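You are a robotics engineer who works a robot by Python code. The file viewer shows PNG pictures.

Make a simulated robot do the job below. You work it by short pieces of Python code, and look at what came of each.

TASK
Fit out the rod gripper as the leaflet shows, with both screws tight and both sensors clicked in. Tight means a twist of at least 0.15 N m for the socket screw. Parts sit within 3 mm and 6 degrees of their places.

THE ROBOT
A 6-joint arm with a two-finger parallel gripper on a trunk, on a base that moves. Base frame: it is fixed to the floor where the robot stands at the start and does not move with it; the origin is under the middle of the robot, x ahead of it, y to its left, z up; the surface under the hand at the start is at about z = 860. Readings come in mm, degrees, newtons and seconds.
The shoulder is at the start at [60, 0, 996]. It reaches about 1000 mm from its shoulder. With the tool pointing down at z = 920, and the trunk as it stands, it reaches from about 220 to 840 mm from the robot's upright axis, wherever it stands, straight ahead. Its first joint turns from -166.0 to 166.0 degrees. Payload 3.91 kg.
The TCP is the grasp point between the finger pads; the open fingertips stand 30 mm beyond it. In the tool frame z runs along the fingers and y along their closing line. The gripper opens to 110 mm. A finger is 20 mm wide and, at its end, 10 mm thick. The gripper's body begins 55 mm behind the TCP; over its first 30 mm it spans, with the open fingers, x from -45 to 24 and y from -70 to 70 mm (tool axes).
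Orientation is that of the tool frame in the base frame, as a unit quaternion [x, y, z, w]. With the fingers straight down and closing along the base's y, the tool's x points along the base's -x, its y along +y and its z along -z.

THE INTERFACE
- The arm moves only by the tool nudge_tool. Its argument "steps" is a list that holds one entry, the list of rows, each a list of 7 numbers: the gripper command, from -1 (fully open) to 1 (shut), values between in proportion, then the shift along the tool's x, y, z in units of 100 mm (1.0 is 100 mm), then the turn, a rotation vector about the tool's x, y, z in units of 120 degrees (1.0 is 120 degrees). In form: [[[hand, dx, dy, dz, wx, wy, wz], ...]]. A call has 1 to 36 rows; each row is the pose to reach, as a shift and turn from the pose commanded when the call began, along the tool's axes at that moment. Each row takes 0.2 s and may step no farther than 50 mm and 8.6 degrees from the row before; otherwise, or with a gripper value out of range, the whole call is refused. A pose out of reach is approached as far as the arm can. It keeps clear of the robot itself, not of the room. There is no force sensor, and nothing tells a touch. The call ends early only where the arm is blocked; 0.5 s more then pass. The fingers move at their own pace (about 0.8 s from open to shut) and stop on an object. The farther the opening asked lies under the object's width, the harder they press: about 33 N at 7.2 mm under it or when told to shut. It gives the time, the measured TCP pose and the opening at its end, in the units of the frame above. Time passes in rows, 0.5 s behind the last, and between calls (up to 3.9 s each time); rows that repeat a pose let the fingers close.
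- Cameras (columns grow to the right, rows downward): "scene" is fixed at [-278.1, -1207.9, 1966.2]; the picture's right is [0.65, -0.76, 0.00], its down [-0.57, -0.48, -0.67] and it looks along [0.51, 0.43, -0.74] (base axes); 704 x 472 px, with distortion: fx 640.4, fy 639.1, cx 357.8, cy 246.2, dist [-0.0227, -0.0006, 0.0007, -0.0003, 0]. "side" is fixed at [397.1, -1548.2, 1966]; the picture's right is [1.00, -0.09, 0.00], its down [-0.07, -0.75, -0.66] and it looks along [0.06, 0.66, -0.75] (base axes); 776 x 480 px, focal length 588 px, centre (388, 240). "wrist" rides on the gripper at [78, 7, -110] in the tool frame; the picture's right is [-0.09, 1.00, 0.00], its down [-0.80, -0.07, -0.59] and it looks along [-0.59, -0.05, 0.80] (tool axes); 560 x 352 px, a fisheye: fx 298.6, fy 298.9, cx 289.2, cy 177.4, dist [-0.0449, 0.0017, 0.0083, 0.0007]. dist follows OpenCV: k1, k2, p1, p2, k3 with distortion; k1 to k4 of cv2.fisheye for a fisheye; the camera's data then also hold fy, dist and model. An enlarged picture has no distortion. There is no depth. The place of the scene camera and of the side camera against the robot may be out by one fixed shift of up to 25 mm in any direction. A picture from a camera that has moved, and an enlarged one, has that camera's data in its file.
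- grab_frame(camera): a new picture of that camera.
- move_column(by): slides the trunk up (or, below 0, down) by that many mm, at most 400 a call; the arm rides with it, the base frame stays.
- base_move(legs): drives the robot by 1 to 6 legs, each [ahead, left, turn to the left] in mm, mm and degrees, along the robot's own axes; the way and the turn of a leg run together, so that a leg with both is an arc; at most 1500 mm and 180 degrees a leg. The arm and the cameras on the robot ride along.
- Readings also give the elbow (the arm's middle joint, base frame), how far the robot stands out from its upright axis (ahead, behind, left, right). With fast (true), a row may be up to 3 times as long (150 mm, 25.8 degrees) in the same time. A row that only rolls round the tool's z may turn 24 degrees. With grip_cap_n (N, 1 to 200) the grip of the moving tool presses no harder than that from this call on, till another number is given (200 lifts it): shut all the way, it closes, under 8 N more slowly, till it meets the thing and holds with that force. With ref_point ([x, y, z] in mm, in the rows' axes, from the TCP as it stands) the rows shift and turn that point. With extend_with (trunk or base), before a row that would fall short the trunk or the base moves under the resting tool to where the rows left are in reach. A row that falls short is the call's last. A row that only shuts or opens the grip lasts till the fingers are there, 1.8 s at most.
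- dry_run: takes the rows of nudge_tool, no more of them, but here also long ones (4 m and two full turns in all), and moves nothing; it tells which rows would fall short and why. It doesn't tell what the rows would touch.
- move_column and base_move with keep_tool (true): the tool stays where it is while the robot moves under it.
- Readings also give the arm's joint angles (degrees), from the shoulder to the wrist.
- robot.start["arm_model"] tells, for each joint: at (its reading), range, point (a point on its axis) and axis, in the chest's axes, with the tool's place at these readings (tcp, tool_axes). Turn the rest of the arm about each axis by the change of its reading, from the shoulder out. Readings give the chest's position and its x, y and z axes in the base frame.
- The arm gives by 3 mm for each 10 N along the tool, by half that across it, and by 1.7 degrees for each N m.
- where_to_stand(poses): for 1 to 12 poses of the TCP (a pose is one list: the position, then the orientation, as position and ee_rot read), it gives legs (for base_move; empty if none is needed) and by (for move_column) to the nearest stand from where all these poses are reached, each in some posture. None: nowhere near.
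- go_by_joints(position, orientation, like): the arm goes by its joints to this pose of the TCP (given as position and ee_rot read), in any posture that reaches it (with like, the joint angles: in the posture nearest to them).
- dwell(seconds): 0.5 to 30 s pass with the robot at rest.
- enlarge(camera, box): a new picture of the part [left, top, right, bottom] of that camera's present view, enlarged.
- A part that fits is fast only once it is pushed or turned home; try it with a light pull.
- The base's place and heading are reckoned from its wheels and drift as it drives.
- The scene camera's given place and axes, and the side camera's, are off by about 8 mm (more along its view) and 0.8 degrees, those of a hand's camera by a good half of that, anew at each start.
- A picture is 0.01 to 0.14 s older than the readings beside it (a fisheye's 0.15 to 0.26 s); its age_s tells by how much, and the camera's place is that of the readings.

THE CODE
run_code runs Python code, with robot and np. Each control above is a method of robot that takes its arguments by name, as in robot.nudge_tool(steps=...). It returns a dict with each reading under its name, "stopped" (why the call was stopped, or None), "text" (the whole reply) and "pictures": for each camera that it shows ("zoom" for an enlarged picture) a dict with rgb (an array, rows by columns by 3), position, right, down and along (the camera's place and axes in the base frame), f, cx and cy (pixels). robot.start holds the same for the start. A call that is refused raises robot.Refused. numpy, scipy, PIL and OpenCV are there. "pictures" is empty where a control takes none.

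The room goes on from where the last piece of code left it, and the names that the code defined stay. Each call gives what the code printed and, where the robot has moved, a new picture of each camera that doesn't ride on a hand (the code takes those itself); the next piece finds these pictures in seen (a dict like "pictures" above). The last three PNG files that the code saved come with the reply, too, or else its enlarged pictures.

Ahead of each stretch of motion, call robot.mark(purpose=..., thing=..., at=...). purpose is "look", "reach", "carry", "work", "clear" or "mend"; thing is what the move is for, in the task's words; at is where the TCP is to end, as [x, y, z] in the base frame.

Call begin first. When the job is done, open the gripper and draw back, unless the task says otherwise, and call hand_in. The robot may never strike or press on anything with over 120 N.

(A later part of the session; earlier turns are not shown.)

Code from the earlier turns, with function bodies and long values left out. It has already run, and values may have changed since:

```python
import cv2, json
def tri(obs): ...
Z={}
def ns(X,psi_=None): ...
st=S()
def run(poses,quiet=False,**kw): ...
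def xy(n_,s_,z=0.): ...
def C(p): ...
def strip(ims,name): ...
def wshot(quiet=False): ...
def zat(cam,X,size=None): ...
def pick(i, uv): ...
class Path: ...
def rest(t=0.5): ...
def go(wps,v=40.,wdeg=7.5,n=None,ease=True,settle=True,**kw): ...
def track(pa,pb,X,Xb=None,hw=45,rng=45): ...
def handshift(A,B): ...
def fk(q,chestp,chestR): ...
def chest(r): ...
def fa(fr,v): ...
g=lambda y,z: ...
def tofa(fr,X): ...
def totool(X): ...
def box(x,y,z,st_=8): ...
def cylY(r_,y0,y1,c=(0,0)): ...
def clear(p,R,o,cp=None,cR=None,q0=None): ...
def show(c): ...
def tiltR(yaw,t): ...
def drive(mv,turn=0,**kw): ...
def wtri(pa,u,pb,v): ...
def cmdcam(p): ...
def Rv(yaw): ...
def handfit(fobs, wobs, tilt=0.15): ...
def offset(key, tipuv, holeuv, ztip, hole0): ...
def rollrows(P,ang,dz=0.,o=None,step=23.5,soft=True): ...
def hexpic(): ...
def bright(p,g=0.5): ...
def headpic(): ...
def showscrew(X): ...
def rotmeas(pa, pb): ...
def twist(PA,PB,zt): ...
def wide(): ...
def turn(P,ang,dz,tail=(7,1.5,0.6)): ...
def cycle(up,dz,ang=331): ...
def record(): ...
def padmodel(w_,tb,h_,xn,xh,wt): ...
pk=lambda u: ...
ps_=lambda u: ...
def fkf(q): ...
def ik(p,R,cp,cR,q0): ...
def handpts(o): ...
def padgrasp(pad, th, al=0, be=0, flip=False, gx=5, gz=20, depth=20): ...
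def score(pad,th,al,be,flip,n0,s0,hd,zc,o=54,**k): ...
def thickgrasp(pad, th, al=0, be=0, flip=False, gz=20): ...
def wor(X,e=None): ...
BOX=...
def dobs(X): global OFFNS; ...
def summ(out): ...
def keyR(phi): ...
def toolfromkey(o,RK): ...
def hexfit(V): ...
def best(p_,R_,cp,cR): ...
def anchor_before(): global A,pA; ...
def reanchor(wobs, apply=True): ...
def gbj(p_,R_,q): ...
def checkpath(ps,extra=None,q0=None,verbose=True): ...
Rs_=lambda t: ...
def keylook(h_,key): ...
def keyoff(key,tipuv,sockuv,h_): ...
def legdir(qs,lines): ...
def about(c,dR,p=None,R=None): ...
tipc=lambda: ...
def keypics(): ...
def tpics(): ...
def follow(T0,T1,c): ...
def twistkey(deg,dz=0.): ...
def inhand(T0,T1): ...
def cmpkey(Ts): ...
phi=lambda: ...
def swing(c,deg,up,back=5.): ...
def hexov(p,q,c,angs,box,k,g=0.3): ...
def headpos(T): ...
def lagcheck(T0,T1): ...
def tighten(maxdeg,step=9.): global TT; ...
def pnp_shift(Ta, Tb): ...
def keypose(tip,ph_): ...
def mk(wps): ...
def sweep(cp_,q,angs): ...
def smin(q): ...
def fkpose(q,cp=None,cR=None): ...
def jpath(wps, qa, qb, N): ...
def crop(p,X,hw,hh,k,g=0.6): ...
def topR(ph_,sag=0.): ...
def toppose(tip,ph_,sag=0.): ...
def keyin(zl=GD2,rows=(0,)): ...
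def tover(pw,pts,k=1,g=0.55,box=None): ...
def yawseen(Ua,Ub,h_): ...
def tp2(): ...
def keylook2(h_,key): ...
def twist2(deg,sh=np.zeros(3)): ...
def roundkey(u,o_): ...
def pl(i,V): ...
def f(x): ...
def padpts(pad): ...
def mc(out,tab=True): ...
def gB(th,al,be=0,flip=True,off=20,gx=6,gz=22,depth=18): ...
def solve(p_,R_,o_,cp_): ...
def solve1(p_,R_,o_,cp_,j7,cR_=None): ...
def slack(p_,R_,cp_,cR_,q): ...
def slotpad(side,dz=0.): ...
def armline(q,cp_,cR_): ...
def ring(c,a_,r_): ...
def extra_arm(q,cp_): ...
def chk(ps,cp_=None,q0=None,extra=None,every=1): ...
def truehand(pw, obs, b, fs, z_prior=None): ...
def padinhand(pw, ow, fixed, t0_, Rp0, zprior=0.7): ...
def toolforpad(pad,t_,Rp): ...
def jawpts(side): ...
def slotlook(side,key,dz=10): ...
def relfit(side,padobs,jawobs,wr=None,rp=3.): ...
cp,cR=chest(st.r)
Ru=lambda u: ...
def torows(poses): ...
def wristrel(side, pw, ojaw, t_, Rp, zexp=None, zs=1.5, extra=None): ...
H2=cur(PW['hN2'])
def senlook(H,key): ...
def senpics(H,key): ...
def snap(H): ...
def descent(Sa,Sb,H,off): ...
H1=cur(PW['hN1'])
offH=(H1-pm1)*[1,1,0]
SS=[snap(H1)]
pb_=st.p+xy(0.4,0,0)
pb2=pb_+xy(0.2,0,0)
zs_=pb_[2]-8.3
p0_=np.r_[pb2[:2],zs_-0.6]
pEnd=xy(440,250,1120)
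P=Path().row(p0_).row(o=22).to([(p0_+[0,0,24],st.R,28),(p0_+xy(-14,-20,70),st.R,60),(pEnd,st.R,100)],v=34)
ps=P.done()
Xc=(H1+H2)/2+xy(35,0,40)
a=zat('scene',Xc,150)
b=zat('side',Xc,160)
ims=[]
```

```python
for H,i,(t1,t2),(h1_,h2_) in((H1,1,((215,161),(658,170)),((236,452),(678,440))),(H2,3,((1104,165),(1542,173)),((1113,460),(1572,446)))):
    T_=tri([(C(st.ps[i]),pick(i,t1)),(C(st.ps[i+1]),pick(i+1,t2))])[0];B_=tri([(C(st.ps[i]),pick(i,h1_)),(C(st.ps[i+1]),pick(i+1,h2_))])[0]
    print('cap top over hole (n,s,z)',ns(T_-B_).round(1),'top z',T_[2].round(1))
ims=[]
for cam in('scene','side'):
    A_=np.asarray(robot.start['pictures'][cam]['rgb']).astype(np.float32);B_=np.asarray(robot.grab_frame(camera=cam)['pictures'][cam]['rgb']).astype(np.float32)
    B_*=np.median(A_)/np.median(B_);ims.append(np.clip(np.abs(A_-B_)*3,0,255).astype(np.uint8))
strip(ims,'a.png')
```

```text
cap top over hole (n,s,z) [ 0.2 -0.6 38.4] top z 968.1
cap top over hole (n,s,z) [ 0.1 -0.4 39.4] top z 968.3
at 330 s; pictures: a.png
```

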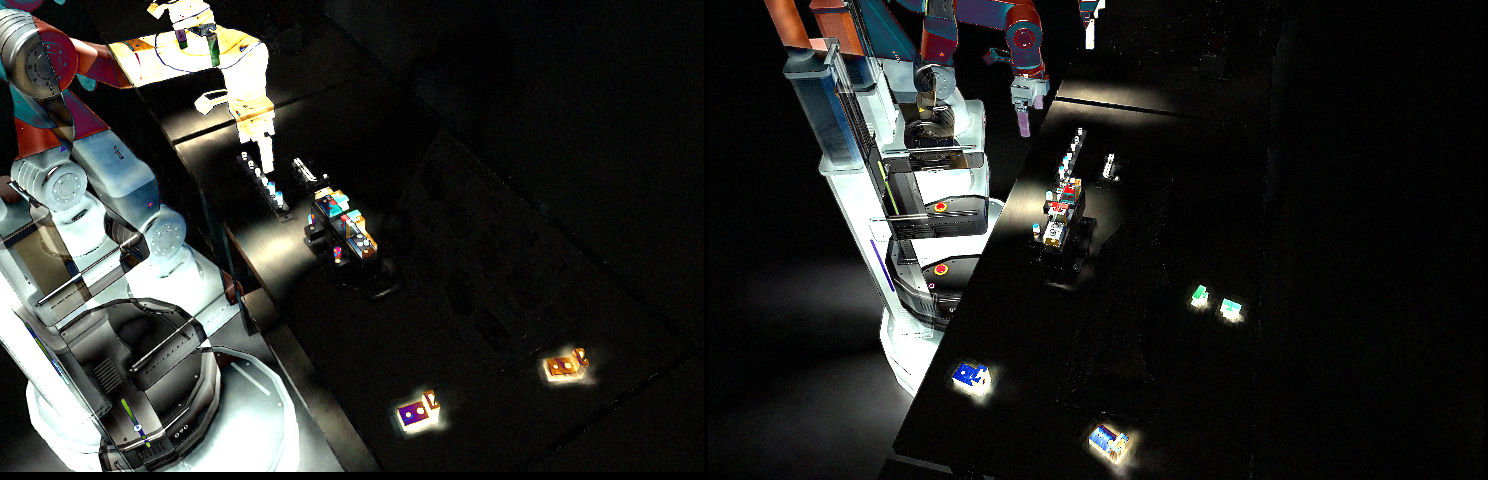

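Request:
hand_in()

```text
Handed in.
```

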